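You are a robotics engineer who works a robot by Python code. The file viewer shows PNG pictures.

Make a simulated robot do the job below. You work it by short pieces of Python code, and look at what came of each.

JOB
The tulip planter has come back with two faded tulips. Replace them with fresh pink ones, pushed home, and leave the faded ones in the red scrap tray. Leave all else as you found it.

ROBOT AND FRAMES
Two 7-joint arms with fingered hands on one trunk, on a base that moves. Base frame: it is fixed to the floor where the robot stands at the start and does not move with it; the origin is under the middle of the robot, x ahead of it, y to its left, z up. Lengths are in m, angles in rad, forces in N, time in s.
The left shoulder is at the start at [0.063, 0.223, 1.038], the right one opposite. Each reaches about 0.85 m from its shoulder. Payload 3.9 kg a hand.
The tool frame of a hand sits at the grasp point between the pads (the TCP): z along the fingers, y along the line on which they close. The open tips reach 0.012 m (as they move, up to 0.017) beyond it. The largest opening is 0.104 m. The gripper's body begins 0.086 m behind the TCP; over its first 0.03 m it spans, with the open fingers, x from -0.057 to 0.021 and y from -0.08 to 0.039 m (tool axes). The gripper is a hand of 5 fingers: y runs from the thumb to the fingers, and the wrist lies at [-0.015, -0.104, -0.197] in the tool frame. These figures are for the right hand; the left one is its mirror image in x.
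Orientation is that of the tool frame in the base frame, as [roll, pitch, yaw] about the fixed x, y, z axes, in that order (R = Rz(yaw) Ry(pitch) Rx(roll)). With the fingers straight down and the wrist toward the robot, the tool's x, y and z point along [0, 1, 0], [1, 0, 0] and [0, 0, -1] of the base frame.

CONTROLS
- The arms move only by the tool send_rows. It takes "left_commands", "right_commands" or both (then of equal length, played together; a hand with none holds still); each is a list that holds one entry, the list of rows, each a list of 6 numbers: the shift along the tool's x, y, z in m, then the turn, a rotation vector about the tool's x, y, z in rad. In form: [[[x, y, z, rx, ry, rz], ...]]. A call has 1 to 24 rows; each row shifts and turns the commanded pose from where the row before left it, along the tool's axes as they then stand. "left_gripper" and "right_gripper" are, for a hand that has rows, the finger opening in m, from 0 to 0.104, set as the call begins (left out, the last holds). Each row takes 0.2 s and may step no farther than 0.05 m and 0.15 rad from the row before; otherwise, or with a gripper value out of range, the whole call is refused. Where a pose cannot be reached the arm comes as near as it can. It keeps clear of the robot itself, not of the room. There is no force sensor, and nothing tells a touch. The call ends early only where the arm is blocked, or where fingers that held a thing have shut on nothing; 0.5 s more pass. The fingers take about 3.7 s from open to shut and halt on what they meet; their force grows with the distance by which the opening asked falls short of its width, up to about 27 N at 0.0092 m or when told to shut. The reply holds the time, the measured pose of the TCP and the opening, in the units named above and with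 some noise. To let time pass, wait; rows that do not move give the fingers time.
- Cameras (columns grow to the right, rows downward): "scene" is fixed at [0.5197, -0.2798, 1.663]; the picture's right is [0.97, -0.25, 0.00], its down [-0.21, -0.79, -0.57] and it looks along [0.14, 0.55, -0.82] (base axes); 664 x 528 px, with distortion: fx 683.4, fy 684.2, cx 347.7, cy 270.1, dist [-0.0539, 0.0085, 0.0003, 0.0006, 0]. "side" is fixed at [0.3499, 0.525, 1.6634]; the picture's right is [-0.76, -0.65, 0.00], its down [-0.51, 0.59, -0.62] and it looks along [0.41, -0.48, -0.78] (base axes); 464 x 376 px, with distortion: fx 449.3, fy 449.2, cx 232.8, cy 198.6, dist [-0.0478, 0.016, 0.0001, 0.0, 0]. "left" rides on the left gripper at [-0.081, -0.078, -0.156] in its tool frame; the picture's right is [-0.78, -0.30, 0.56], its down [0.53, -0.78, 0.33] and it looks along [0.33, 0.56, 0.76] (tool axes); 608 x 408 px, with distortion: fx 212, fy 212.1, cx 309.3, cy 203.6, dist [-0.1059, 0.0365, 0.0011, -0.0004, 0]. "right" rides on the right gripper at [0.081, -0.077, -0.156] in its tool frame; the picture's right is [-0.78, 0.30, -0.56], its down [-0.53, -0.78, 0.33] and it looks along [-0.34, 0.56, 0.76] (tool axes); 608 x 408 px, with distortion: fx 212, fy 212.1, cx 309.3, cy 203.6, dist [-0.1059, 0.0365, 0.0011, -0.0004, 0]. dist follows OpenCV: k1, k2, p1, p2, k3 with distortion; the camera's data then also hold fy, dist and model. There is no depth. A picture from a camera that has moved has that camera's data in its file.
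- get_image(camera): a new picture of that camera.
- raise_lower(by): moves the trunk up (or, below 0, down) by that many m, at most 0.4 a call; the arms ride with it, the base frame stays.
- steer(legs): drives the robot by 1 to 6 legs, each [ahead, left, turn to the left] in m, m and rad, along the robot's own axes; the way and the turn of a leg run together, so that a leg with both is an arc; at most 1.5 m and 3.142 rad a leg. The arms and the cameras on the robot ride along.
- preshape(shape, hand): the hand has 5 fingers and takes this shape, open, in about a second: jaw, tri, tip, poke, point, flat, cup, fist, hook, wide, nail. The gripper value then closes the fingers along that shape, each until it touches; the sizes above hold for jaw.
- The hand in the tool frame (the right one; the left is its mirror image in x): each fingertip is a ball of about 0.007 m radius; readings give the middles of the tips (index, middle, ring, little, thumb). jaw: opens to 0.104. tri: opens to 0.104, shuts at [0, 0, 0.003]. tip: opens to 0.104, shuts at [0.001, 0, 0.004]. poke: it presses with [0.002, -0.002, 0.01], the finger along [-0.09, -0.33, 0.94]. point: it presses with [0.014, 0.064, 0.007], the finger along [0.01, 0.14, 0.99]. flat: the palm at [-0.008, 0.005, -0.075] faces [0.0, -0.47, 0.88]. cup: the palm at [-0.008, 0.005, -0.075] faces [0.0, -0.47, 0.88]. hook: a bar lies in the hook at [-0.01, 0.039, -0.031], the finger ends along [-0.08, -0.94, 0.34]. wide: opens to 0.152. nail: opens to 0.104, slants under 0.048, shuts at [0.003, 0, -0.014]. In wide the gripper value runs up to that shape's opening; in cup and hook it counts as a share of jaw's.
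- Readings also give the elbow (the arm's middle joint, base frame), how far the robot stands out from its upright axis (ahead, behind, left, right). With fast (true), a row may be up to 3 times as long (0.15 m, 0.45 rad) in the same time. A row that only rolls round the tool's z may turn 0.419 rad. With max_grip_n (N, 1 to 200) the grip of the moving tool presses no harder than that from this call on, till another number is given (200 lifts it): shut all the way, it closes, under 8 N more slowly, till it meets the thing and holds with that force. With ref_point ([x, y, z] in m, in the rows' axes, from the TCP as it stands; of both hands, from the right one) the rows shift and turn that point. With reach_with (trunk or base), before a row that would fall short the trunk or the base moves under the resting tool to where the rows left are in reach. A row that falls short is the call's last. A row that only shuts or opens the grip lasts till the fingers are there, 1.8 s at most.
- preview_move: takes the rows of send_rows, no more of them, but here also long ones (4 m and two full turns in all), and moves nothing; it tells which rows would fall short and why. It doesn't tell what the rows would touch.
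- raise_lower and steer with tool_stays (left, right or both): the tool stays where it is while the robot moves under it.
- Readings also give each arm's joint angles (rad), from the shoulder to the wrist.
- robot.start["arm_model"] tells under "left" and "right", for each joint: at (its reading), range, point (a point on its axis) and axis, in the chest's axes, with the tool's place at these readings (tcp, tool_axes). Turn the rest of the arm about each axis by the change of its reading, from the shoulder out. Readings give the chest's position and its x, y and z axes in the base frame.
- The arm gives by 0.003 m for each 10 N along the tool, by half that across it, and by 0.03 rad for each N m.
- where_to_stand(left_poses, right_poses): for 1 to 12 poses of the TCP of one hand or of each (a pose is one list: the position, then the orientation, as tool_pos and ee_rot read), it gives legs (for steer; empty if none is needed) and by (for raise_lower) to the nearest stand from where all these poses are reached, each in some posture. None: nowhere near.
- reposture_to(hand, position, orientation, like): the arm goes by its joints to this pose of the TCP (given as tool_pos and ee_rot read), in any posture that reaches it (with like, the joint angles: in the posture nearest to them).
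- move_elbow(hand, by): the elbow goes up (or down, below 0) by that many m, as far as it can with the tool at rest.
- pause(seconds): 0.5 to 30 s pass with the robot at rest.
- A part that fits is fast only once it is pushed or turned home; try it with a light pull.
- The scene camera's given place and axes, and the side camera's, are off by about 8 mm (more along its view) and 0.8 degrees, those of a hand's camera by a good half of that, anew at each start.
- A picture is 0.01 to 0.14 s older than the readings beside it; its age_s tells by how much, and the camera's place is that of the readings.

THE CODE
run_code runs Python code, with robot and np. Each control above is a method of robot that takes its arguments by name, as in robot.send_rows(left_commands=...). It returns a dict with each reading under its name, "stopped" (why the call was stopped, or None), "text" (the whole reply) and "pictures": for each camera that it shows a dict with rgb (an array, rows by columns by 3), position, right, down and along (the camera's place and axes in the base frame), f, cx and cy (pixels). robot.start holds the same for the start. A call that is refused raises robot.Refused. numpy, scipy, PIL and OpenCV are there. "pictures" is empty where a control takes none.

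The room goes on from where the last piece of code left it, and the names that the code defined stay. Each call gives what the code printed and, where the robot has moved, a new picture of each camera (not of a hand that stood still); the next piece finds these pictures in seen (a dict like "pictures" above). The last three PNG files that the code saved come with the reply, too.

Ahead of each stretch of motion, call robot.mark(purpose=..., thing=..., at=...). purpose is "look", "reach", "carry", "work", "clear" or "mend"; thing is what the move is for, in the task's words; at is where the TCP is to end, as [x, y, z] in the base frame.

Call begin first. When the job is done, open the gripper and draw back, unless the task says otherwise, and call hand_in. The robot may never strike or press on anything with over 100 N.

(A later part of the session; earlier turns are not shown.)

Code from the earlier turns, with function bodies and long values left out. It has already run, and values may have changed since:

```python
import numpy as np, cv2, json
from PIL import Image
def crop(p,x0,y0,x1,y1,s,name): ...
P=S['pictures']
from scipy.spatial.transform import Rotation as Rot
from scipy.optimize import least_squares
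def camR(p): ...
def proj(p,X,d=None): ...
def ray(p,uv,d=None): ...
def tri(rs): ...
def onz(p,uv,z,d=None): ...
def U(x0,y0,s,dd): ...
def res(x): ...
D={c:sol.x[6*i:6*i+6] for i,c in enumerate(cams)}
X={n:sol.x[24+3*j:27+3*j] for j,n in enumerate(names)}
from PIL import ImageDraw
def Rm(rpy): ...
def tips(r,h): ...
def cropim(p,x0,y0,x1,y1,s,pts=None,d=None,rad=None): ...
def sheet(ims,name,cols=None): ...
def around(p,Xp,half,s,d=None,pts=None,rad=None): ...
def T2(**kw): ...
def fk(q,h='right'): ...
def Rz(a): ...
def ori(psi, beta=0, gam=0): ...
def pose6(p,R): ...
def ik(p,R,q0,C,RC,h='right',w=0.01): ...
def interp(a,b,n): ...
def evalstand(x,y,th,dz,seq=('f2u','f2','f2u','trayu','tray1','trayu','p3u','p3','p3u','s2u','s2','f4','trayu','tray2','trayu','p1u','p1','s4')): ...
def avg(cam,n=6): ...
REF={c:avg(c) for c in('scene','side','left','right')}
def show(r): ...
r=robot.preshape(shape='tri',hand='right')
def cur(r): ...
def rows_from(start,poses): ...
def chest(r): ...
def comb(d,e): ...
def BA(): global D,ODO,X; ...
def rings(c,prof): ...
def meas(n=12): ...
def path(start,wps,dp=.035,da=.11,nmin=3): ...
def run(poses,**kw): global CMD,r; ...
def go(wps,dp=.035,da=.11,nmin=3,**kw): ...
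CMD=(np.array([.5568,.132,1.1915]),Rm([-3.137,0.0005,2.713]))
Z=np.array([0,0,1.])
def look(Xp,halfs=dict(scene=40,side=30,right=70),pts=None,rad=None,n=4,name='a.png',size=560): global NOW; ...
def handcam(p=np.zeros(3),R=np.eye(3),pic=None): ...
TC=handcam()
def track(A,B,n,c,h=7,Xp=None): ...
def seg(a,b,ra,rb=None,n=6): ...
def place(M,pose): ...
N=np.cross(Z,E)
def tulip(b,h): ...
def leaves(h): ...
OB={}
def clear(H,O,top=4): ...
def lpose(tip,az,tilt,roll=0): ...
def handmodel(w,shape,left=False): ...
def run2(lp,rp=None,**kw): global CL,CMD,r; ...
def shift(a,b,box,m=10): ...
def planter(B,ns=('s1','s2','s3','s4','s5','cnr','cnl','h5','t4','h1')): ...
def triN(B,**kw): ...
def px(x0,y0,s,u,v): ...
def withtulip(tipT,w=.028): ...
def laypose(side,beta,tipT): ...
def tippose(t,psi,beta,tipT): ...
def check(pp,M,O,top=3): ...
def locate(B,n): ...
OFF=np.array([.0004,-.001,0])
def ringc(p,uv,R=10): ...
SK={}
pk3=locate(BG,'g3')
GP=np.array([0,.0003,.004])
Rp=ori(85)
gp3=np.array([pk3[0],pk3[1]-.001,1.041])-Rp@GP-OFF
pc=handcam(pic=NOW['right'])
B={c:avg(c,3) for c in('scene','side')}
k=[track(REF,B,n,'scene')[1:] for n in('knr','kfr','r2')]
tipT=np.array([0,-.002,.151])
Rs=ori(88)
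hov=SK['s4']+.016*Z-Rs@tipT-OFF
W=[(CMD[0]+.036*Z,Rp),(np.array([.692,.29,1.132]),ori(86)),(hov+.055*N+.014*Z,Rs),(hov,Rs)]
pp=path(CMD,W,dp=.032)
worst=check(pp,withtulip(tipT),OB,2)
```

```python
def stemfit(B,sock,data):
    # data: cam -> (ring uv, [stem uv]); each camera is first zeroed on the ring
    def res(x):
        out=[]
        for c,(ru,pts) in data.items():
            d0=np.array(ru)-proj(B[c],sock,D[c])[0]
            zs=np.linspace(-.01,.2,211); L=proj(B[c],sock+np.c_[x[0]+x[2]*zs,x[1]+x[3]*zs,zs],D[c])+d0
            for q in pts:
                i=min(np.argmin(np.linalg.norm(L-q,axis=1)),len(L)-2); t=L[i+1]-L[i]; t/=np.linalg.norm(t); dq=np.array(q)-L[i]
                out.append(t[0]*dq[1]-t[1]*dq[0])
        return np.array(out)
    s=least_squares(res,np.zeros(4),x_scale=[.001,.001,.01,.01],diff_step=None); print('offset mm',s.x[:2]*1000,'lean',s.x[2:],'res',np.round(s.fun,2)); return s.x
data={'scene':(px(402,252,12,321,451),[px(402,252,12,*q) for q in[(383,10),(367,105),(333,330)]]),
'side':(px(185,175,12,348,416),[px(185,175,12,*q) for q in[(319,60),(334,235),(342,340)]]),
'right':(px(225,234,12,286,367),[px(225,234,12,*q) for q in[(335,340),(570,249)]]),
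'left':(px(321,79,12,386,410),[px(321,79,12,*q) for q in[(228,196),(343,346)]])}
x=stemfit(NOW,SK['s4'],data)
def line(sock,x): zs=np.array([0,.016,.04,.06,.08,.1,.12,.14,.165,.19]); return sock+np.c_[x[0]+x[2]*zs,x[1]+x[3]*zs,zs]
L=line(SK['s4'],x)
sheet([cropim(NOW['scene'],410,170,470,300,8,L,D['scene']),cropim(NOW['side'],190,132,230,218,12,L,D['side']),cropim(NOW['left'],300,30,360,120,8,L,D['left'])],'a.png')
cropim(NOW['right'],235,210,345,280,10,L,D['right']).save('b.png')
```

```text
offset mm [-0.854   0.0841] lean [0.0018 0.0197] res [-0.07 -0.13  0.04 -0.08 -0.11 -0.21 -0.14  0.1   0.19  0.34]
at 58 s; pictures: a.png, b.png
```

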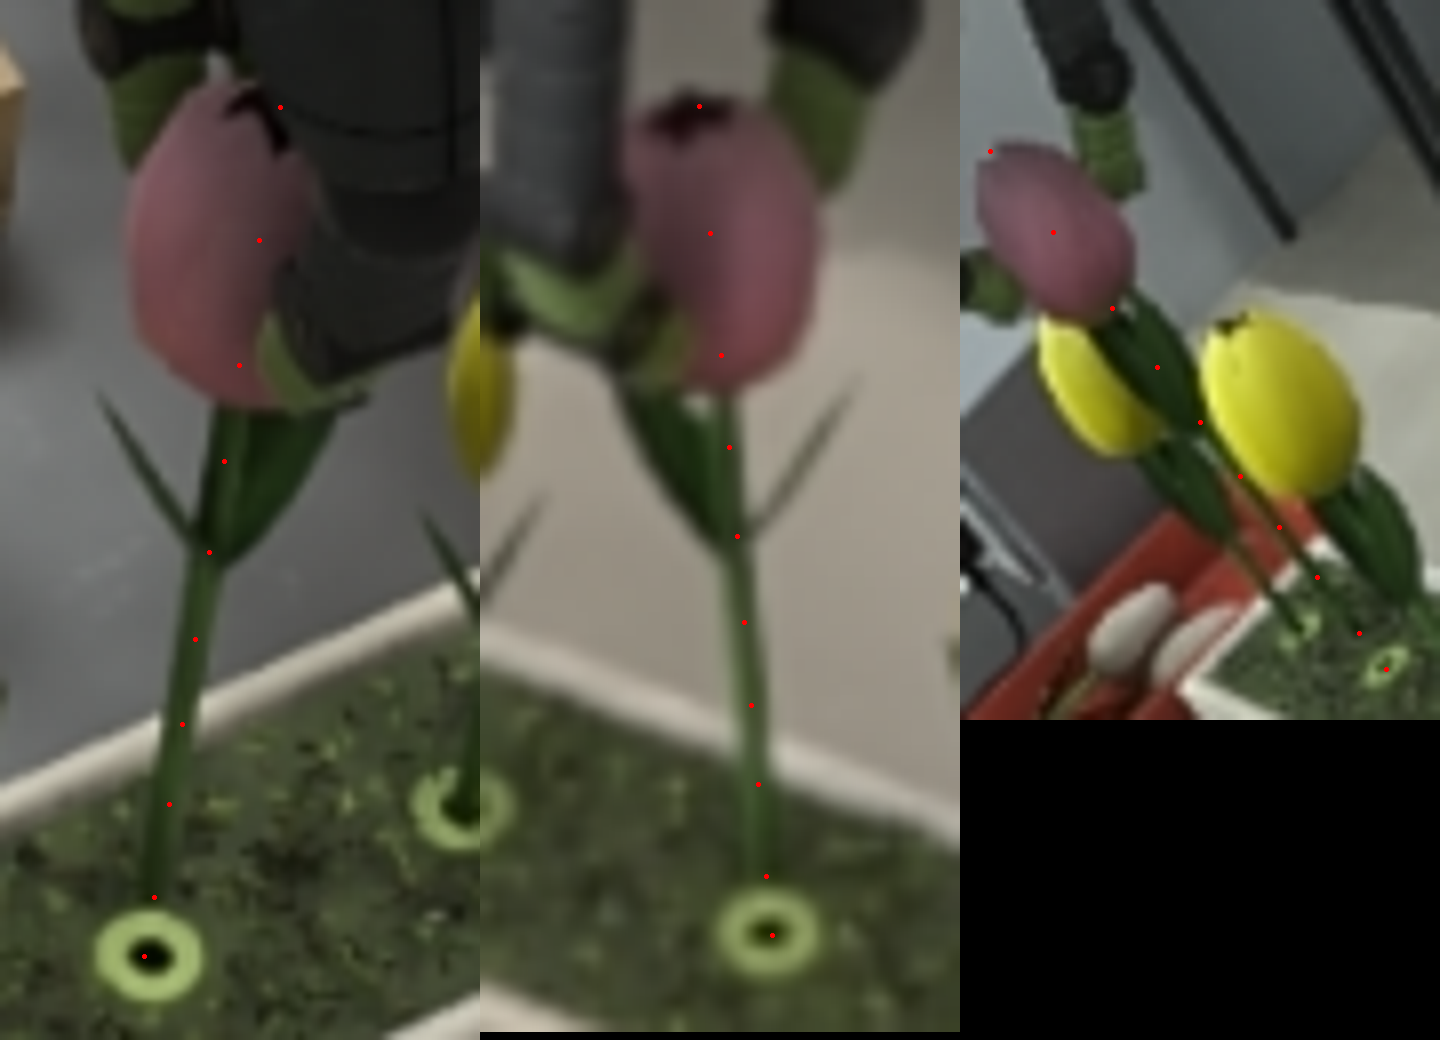

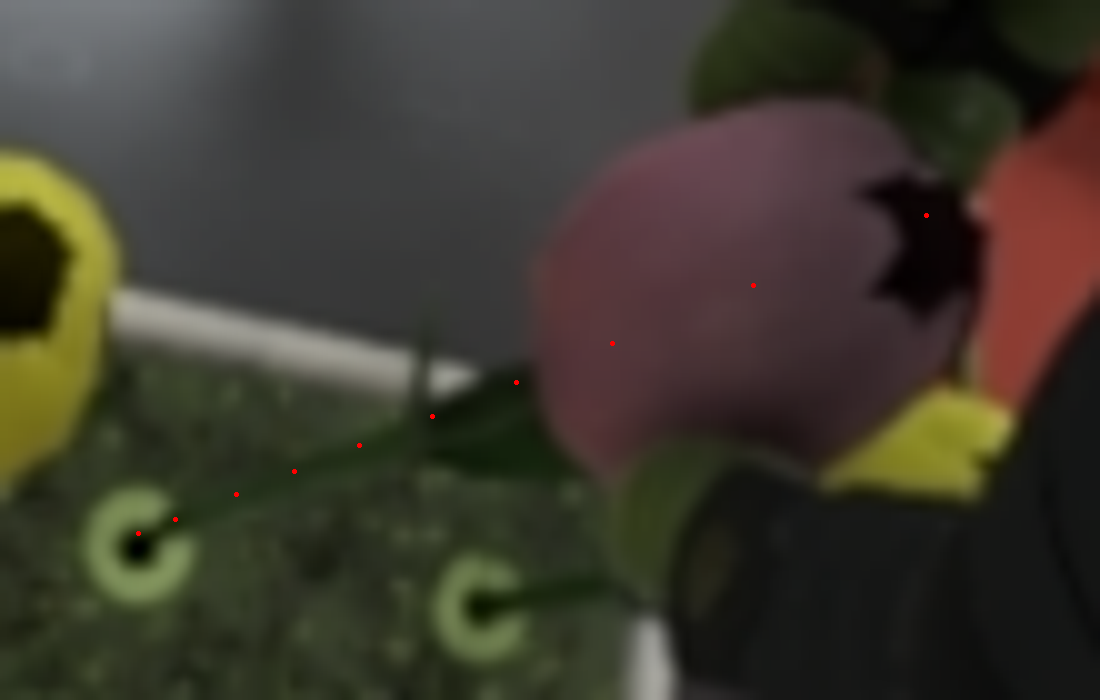

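```python
def upright(sock,x,h):
    tipW=sock+np.array([x[0]+x[2]*h,x[1]+x[3]*h,h]); a=np.array([x[2],x[3],1.]); a/=np.linalg.norm(a)
    dR=Rot.from_rotvec(np.cross(a,Z)).as_matrix()
    return (sock+h*Z+dR@(CMD[0]-tipW),dR@CMD[1])
x[2]=0.0; x[3]=.018
UP=upright(SK['s4'],x,.016); print(UP[0]-CMD[0])
H0=NOW
robot.mark(purpose='work',thing='first fresh pink tulip, pushed home',at=(UP[0]-.056*Z).tolist())
run([(UP[0]-d*Z,UP[1]) for d in(.003,.008,.013,.017,.022,.028)])
NOW={c:avg(c,6) for c in('scene','side','right','left')}; H1=NOW
print('bloom in hand',shift(H0['right'],NOW['right'],(295,222,336,250)),'stem',shift(H0['right'],NOW['right'],(272,244,295,260)))
planter(NOW,('s1','s3','s5','h1','h3'))
sheet([cropim(NOW['scene'],400,180,480,305,6),cropim(NOW['side'],180,132,240,218,8),cropim(NOW['right'],235,210,345,280,6)],'a.png')
```

```text
[ 0.0009 -0.0031  0.    ]
rows 6 t 59.1 stopped None {"right joints allow a turn about the tool's z of": [3.142, -0.175]} err [-0.0007 -0.0015 -0.    ] rot [-0.0023  0.0015  0.0003] w 0.0252 q [1.71, 0.981, -1.419, 1.838, -1.749, 1.203, -2.637] elb [0.8543, -0.2484, 1.2271]
bloom in hand (array([ 0.33, -0.14]), 0.962) stem (array([ 6.86, -3.7 ]), 0.749)
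   s1 [-1.3 -2.4 -0.1] 0.0 0.988 0.967
   s3 [-1.5 -1.6  0.1] 0.03 0.987 0.964
   s5 [-1.7 -0.4 -0.1] 0.05 0.973 0.955
   h1 [-1.3 -2.4 -0.1] 0.02 0.985 0.993
   h3 [-1.6 -1.5 -0.2] 0.01 0.838 0.97
at 59 s; pictures: scene, right, side, a.png
```

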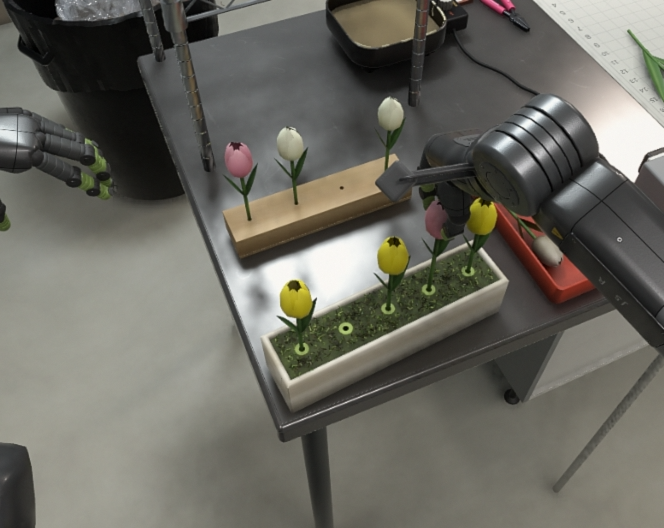

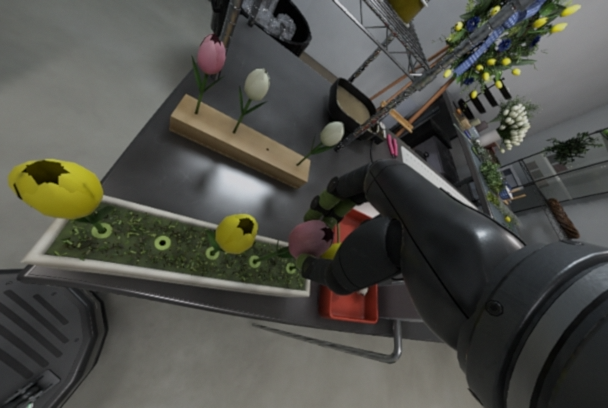

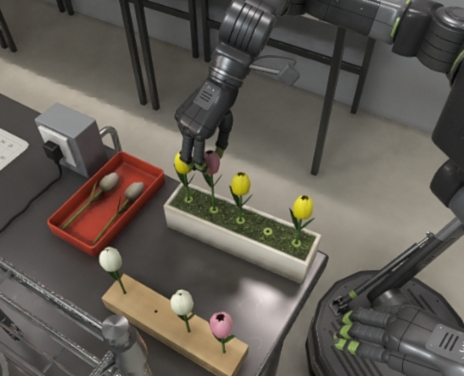

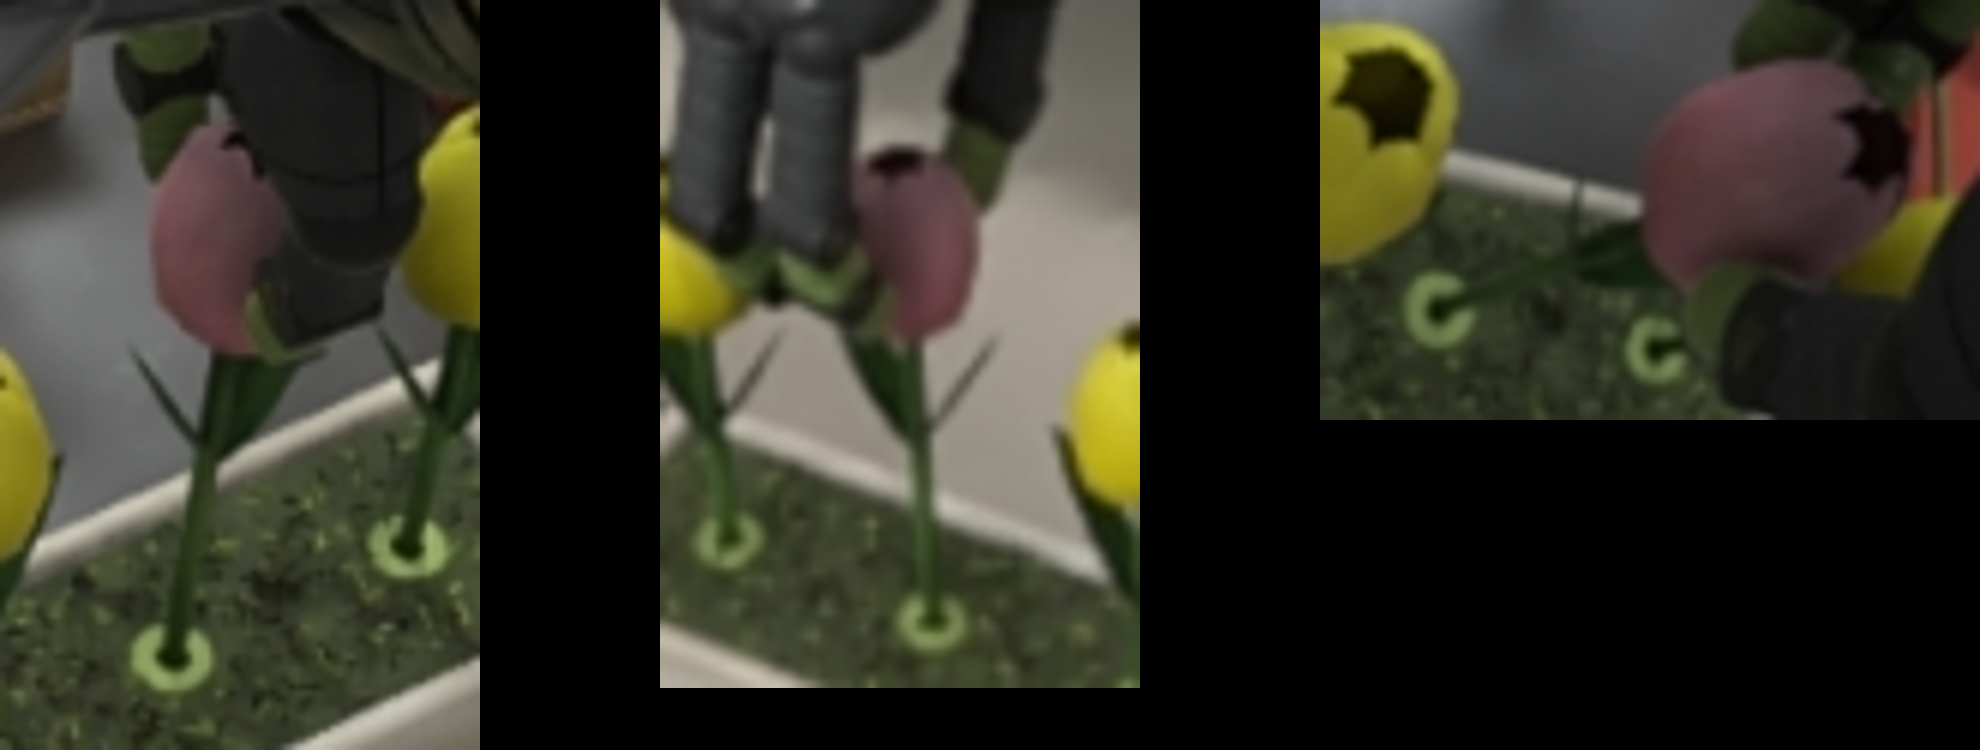

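```python
print(clear(place(handmodel(.026,'tri'),(UP[0]-.06*Z,UP[1])),OB,3))
run([(UP[0]-d*Z,UP[1]) for d in(.034,.042,.049,.054,.057,.059)])
NOW={c:avg(c,8) for c in('scene','side','right','left')}; H2=NOW
print('bloom in hand',shift(H0['right'],NOW['right'],(295,222,336,250)),r['right_fingertips'])
planter(NOW,('s1','s3','s5','h1','h3'))
def homecmp(NOW,n,name='a.png'):
    ims=[]
    for c,hw,up,dn,s in(('scene',28,85,14,8),('side',22,56,10,12)):
        for B,Q in((REF,X[n]+[0,0,.0008]),(NOW,SK[n])):
            u,v=proj(P[c],Q,D[c])[0]
            M=np.array([[1/s,0,u-hw],[0,1/s,v-up]],np.float32)
            im=Image.fromarray(cv2.warpAffine(B[c]['rgb'],M,(2*hw*s,(up+dn)*s),flags=cv2.INTER_CUBIC|cv2.WARP_INVERSE_MAP)); dr=ImageDraw.Draw(im)
            for z in(0,.045,.1335):
                a,b=(proj(P[c],Q+z*Z,D[c])[0]-[u-hw,v-up])*s; dr.line([a-25,b,a+25,b],fill=(255,0,0)); dr.line([a,b-5,a,b+5],fill=(255,0,0))
            ims.append(im)
    sheet(ims,name)
homecmp(NOW,'s4')
```

```text
[(0.0127, 'ring', 'tul5'), (0.0152, 'middle', 'leaf5'), (0.0184, 'thumb', 'leaf3')]
rows 6 t 60.7 stopped None {"right joints allow a turn about the tool's z of": [5.934, -0.175]} err [-0.0004 -0.0003  0.0045] rot [ 0.0045 -0.0018 -0.0007] w 0.0254 q [1.686, 0.995, -1.471, 1.861, -1.794, 1.134, -2.611] elb [0.8551, -0.2505, 1.2187]
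bloom in hand (array([ 0.7 , -0.77]), 0.682) [[0.008, 0.0203, 0.0035], [-0.0086, 0.0187, 0.0031], [-0.0249, -0.0042, -0.0655], [-0.0374, -0.0055, -0.0696], [0.0004, -0.0206, 0.0031]]
   s1 [-1.3 -2.3 -0.2] 0.0 0.987 0.966
   s3 [-1.5 -1.6  0.1] 0.03 0.986 0.964
   s5 [-1.7 -0.5 -0. ] 0.06 0.974 0.953
   h1 [-1.3 -2.4 -0.1] 0.02 0.985 0.993
at 61 s; pictures: scene, right, side
```

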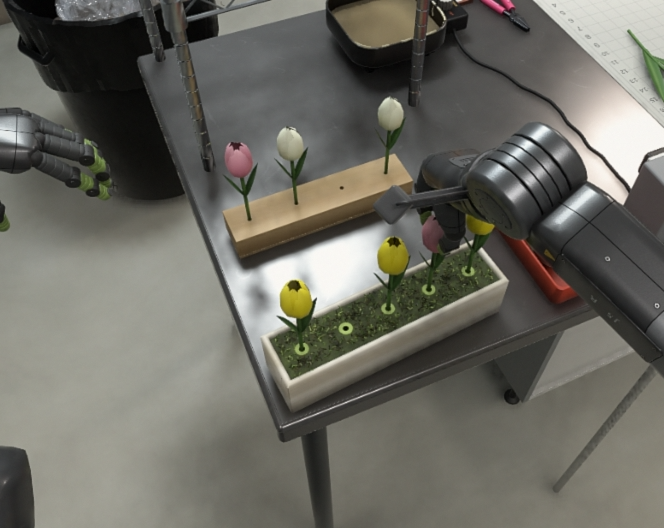

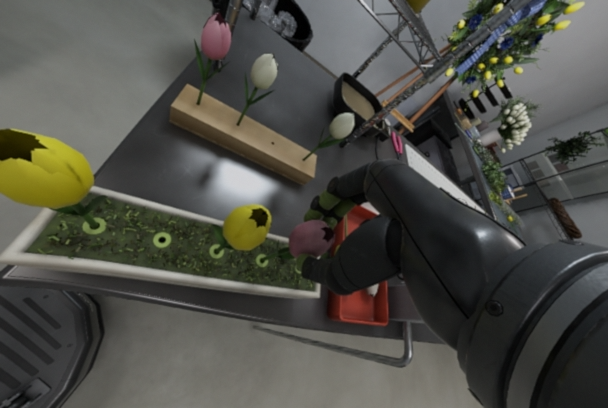

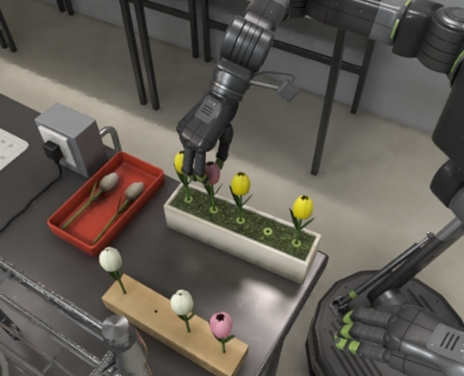

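```python
def homecmp(NOW,n):
    for (c,hw,up,dn,s),name in zip((('scene',28,85,14,10),('side',22,56,10,15)),('a.png','b.png')):
        ims=[]
        for B,Q in((REF,X[n]+[0,0,.0008]),(NOW,SK[n])):
            u,v=proj(P[c],Q,D[c])[0]
            M=np.array([[1/s,0,u-hw],[0,1/s,v-up]],np.float32)
            im=Image.fromarray(cv2.warpAffine(B[c]['rgb'],M,(2*hw*s,(up+dn)*s),flags=cv2.INTER_CUBIC|cv2.WARP_INVERSE_MAP)); dr=ImageDraw.Draw(im)
            for z in(0,.045,.1335):
                a,b=(proj(P[c],Q+z*Z,D[c])[0]-[u-hw,v-up])*s; dr.line([a-25,b,a+25,b],fill=(255,0,0)); dr.line([a,b-5,a,b+5],fill=(255,0,0))
            ims.append(im)
        sheet(ims,name)
homecmp(NOW,'s4')
```

```text
at 61 s; pictures: a.png, b.png
```

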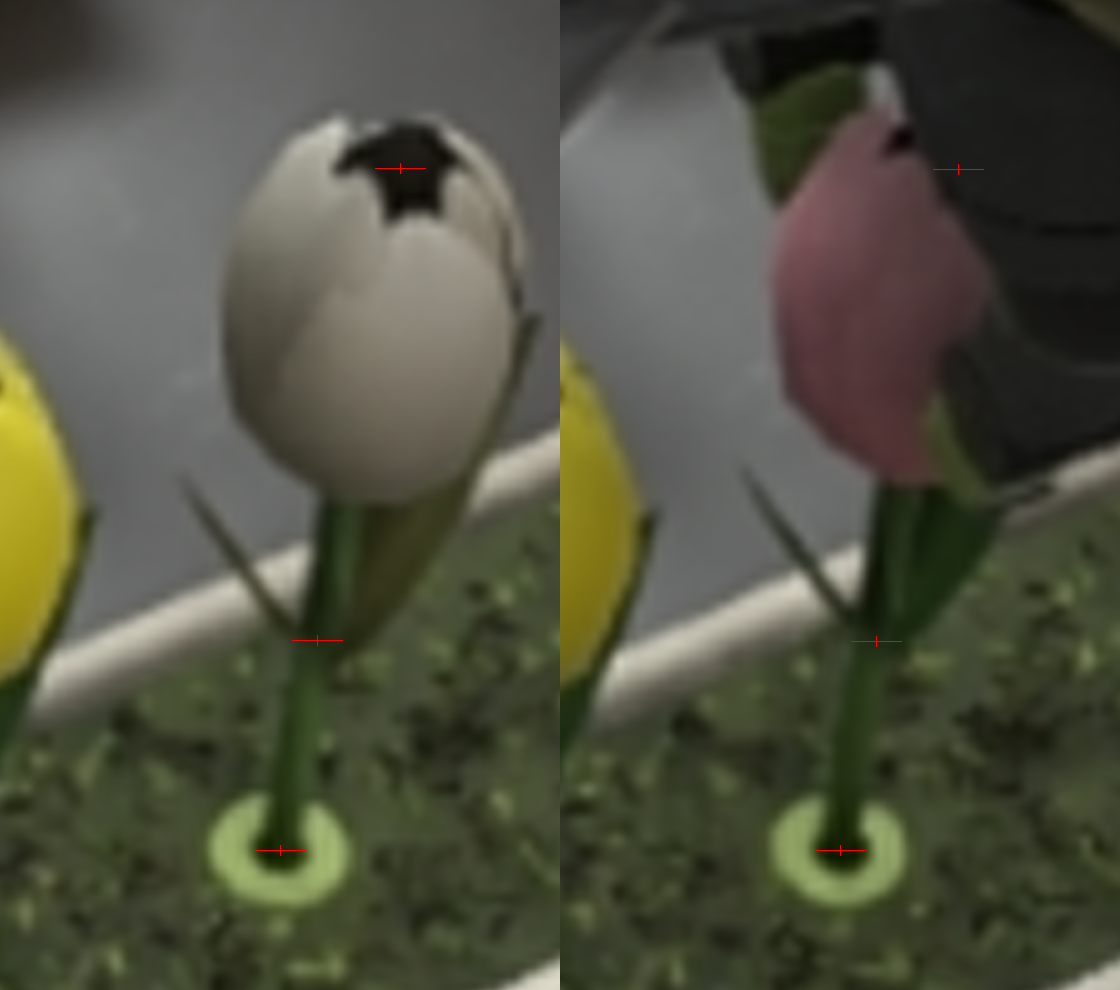

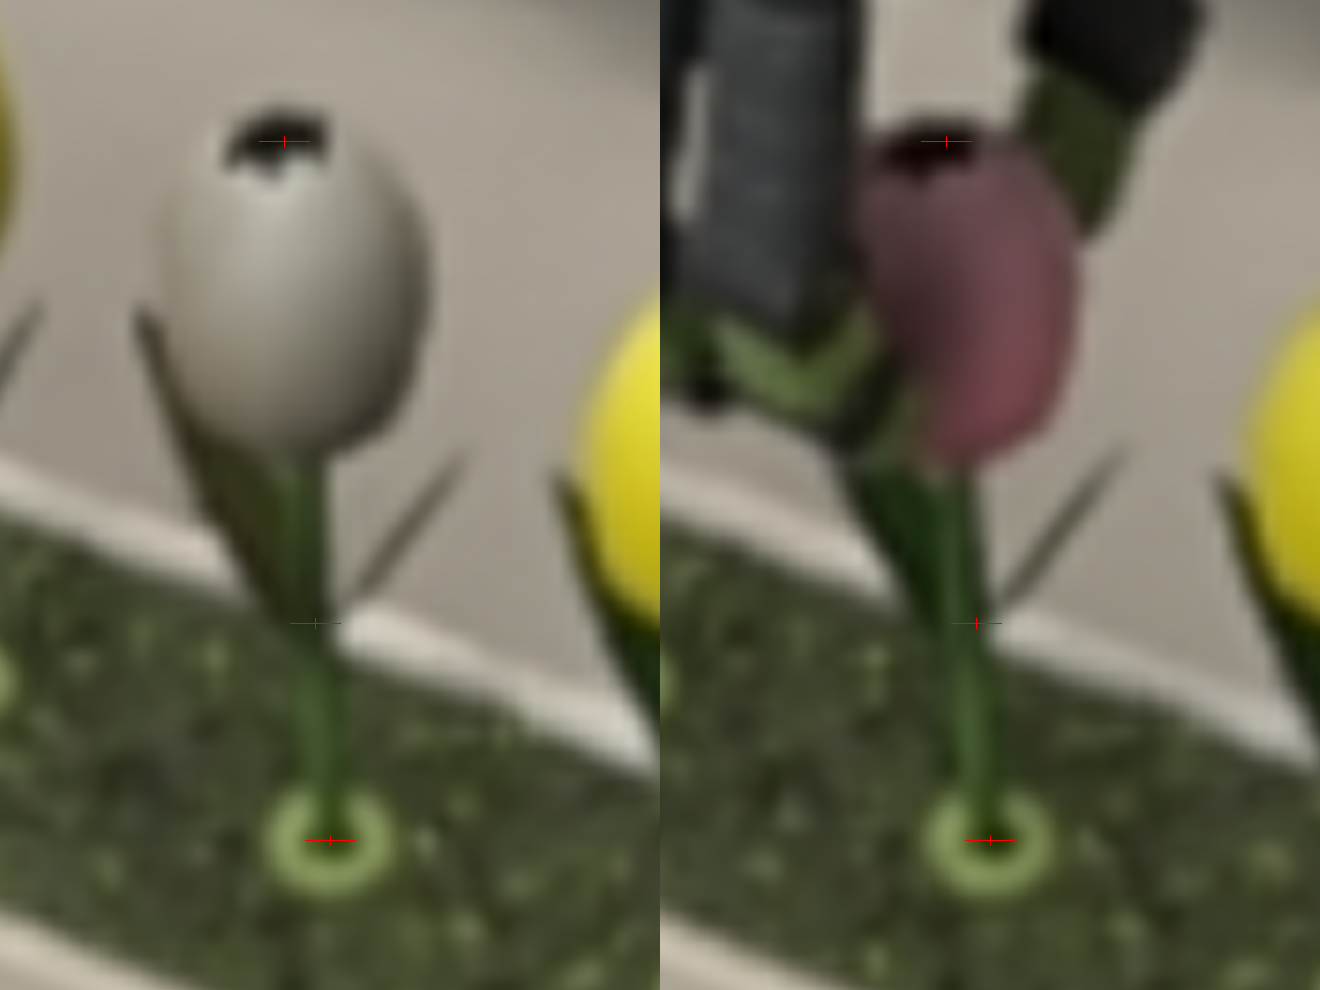

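```python
UP=(UP[0]+[0,-.0012,0],UP[1])
robot.mark(purpose='work',thing='first fresh pink tulip, light pull',at=(UP[0]-.052*Z).tolist())
run([(UP[0]-d*Z,UP[1]) for d in(.056,.054,.052)])
NOW={c:avg(c,8) for c in('scene','side','right')}; H3=NOW
planter(NOW,('s1','s3','s5','h1','cfr'))
print('leaf',shift(H2['scene'],NOW['scene'],(417,248,428,258),3),shift(H2['side'],NOW['side'],(214,181,224,192),3))
print('ring',shift(H2['scene'],NOW['scene'],(420,285,437,298),3),shift(H2['side'],NOW['side'],(207,206,220,217),3))
homecmp(NOW,'s4')
```

```text
rows 3 t 61.8 stopped None {"right joints allow a turn about the tool's z of": [5.934, -0.175]} err [-0.0003  0.0001 -0.0008] rot [ 0.0006  0.0003 -0.0027] w 0.0254 q [1.691, 0.997, -1.468, 1.862, -1.785, 1.145, -2.613] elb [0.8587, -0.2492, 1.2192]
   s1 [-1.3 -2.3 -0.2] 0.01 0.988 0.966
   s3 [-1.5 -1.6  0.1] 0.04 0.986 0.965
   s5 [-1.7 -0.5 -0.1] 0.05 0.976 0.954
   h1 [-1.3 -2.4 -0.1] 0.03 0.986 0.993
   cfr [-1.8 -0.4 -0.1] 0.24 0.999 0.937
leaf (array([ 0.23, -0.17]), 0.983) (array([ 0.52, -0.84]), 0.979)
ring (array([0.01, 0.01]), 0.998) (array([ 0.06, -0.06]), 0.992)
at 62 s; pictures: scene, side, a.png, b.png
```

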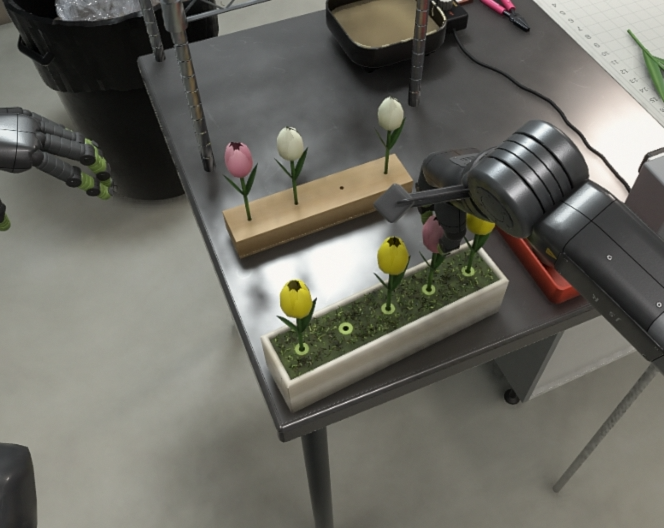

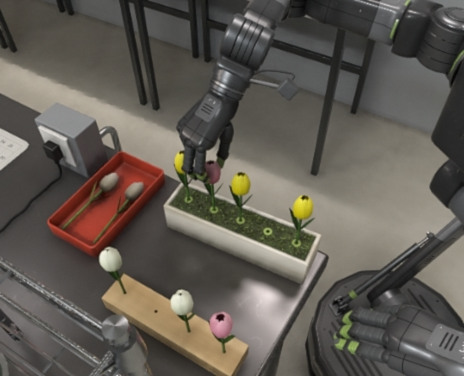

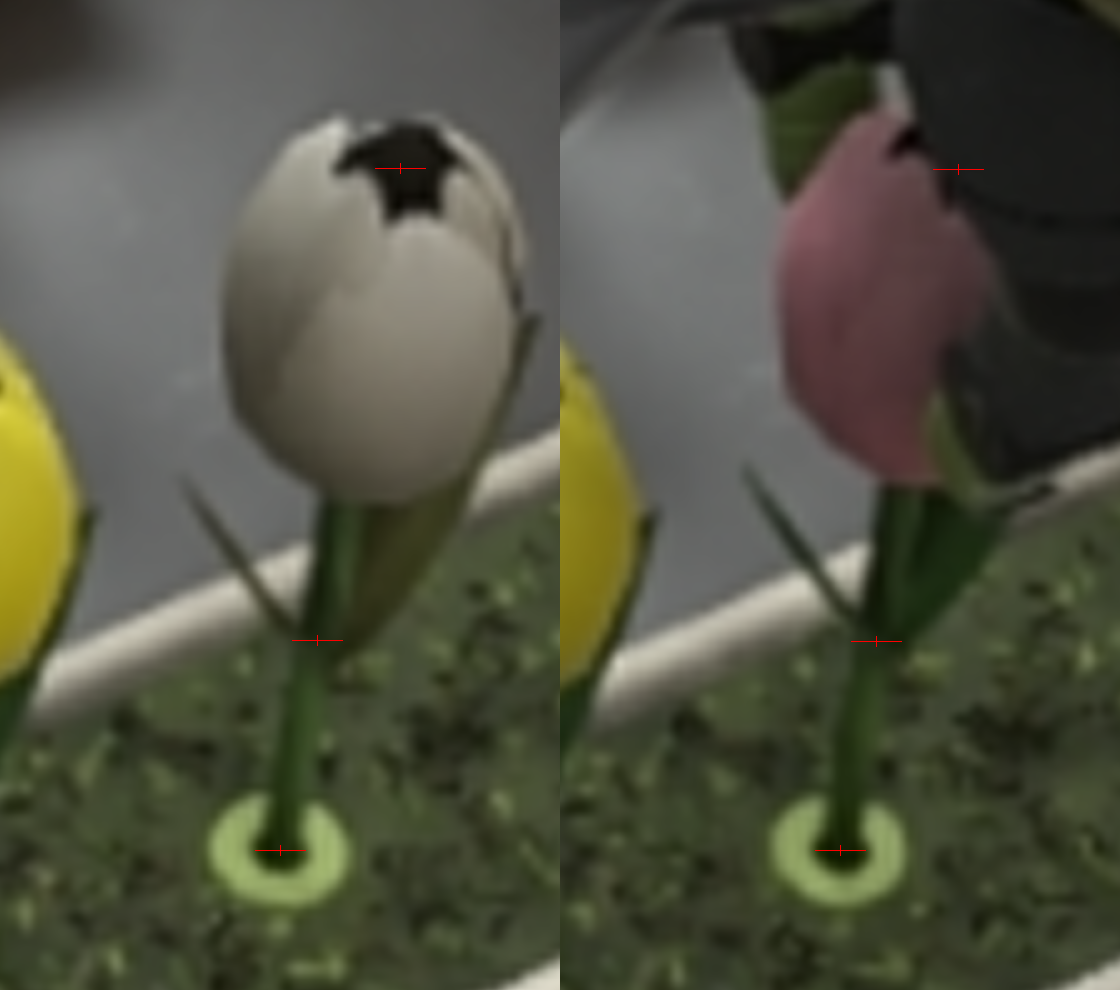

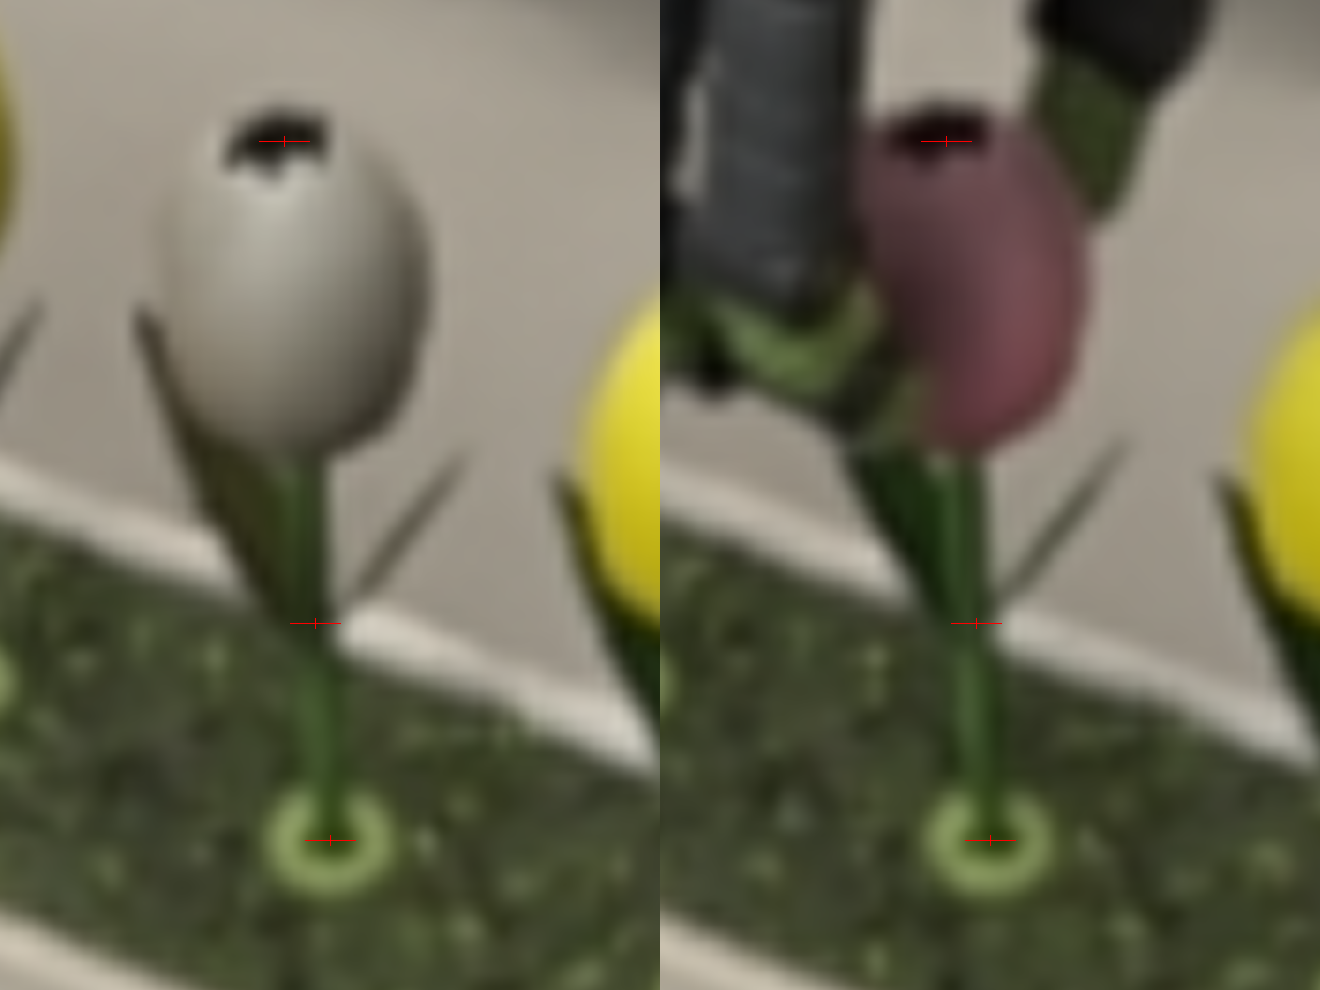

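```python
run([(UP[0]-d*Z,UP[1]) for d in(.0505,.049)])
NOW={c:avg(c,8) for c in('scene','side','right')}; H4=NOW
planter(NOW,('s1','s3','s5','h1','cfr'))
def d3(Q,s1,s2): return (T2(scene=proj(P['scene'],Q,D['scene'])[0]+s1,side=proj(P['side'],Q,D['side'])[0]+s2)[0]-Q)*1000
for H in(H3,H4):
    a,b=shift(H2['scene'],H['scene'],(417,248,428,258),3),shift(H2['side'],H['side'],(214,181,224,192),3); print('leaf',a,b,d3(SK['s4']+.065*Z,a[0],b[0]))
    a,b=shift(H2['scene'],H['scene'],(420,285,437,298),3),shift(H2['side'],H['side'],(207,206,220,217),3); print('ring',a,b,d3(SK['s4'],a[0],b[0]))
```

```text
rows 2 t 62.6 stopped None {"right joints allow a turn about the tool's z of": [5.934, -0.175]} err [-0.0007 -0.001  -0.0004] rot [ 0.0006  0.0004 -0.0007] w 0.0254 q [1.696, 0.997, -1.464, 1.862, -1.78, 1.15, -2.616] elb [0.8567, -0.2491, 1.2222]
   s1 [-1.3 -2.3 -0.2] 0.0 0.988 0.966
   s3 [-1.5 -1.6  0. ] 0.05 0.987 0.965
   s5 [-1.7 -0.4 -0.1] 0.06 0.976 0.954
   h1 [-1.3 -2.4 -0.1] 0.03 0.986 0.993
   cfr [-1.8 -0.5  0.2] 0.15 0.999 0.977
leaf (array([ 0.23, -0.17]), 0.983) (array([ 0.52, -0.84]), 0.979) [-0.3438 -1.065   1.8035]
ring (array([0.01, 0.01]), 0.998) (array([ 0.06, -0.06]), 0.992) [-0.051  -0.1097  0.1437]
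leaf (array([ 1.  , -0.98]), 0.985) (array([ 0.49, -2.09]), 0.982) [ 0.1582 -1.7851  4.2783]
ring (array([0.02, 0.04]), 0.997) (array([ 0.02, -0.01]), 0.999) [ 0.0042 -0.0541 -0.0184]
at 63 s; pictures: scene, right, side
```

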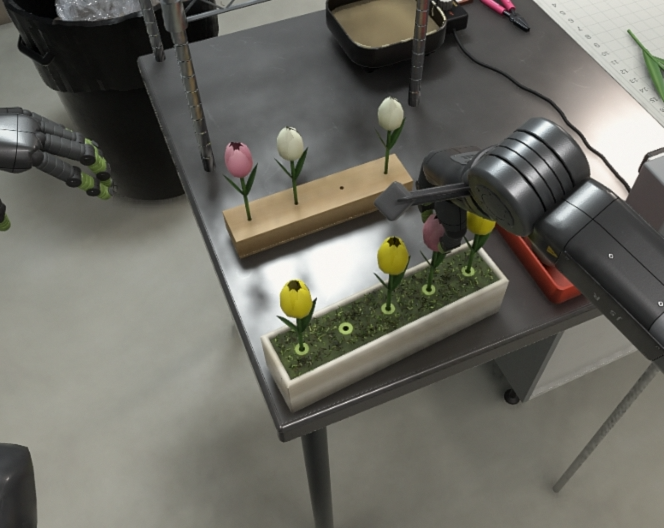

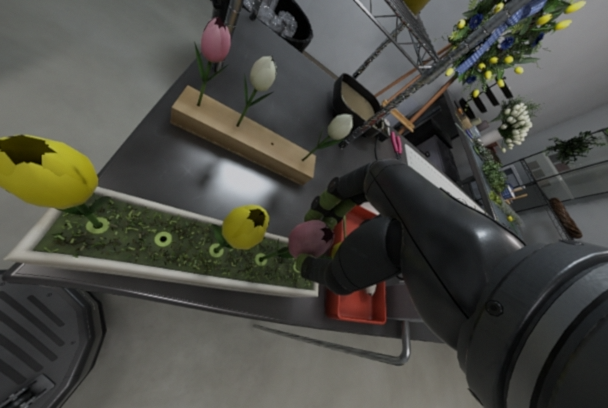

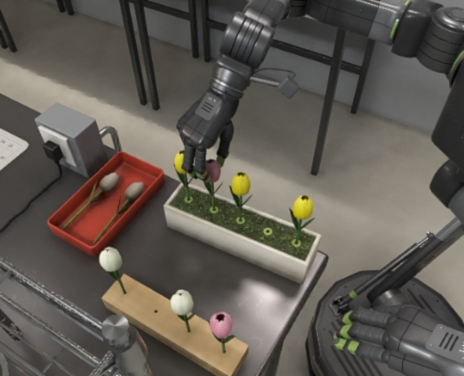

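```python
Qh=UP[0]-.055*Z+UP[1]@[0,-.045,-.125]
for nm,H in(('H3',H3),('H4',H4)):
    b=shift(H2['side'],H['side'],(192,108,214,135),4); a=shift(H2['scene'],H['scene'],(372,182,418,226),5); b2=shift(H2['side'],H['side'],(272,72,305,102),4)
    print(nm,'back of hand side',b,'camera',a,b2,d3(UP[0]-.055*Z+UP[1]@[.085,-.085,-.168],a[0],b2[0]),'bloom in hand',shift(H2['right'],H['right'],(316,224,336,244),3))
print('bloom in hand H1->H2',shift(H1['right'],H2['right'],(316,224,336,244),3))
homecmp(H4,'s4')
sheet([cropim(H['right'],240,210,345,280,7) for H in(H1,H2,H3,H4)],'c.png',2)
```

```text
H3 back of hand side (array([ 0.16, -1.39]), 0.991) camera (array([ 1.19, -0.83]), 0.975) (array([ 0.07, -1.59]), 0.937) [ 0.6904 -0.9336  2.0002] bloom in hand (array([-1.04,  0.44]), 0.984)
H4 back of hand side (array([ 0.32, -3.04]), 0.992) camera (array([ 1.58, -1.49]), 0.915) (array([ 0.46, -3.41]), 0.855) [ 0.7917 -2.1002  4.4172] bloom in hand (array([-0.89,  0.66]), 0.982)
bloom in hand H1->H2 (array([ 0.47, -0.65]), 0.806)
at 63 s; pictures: a.png, b.png, c.png
```

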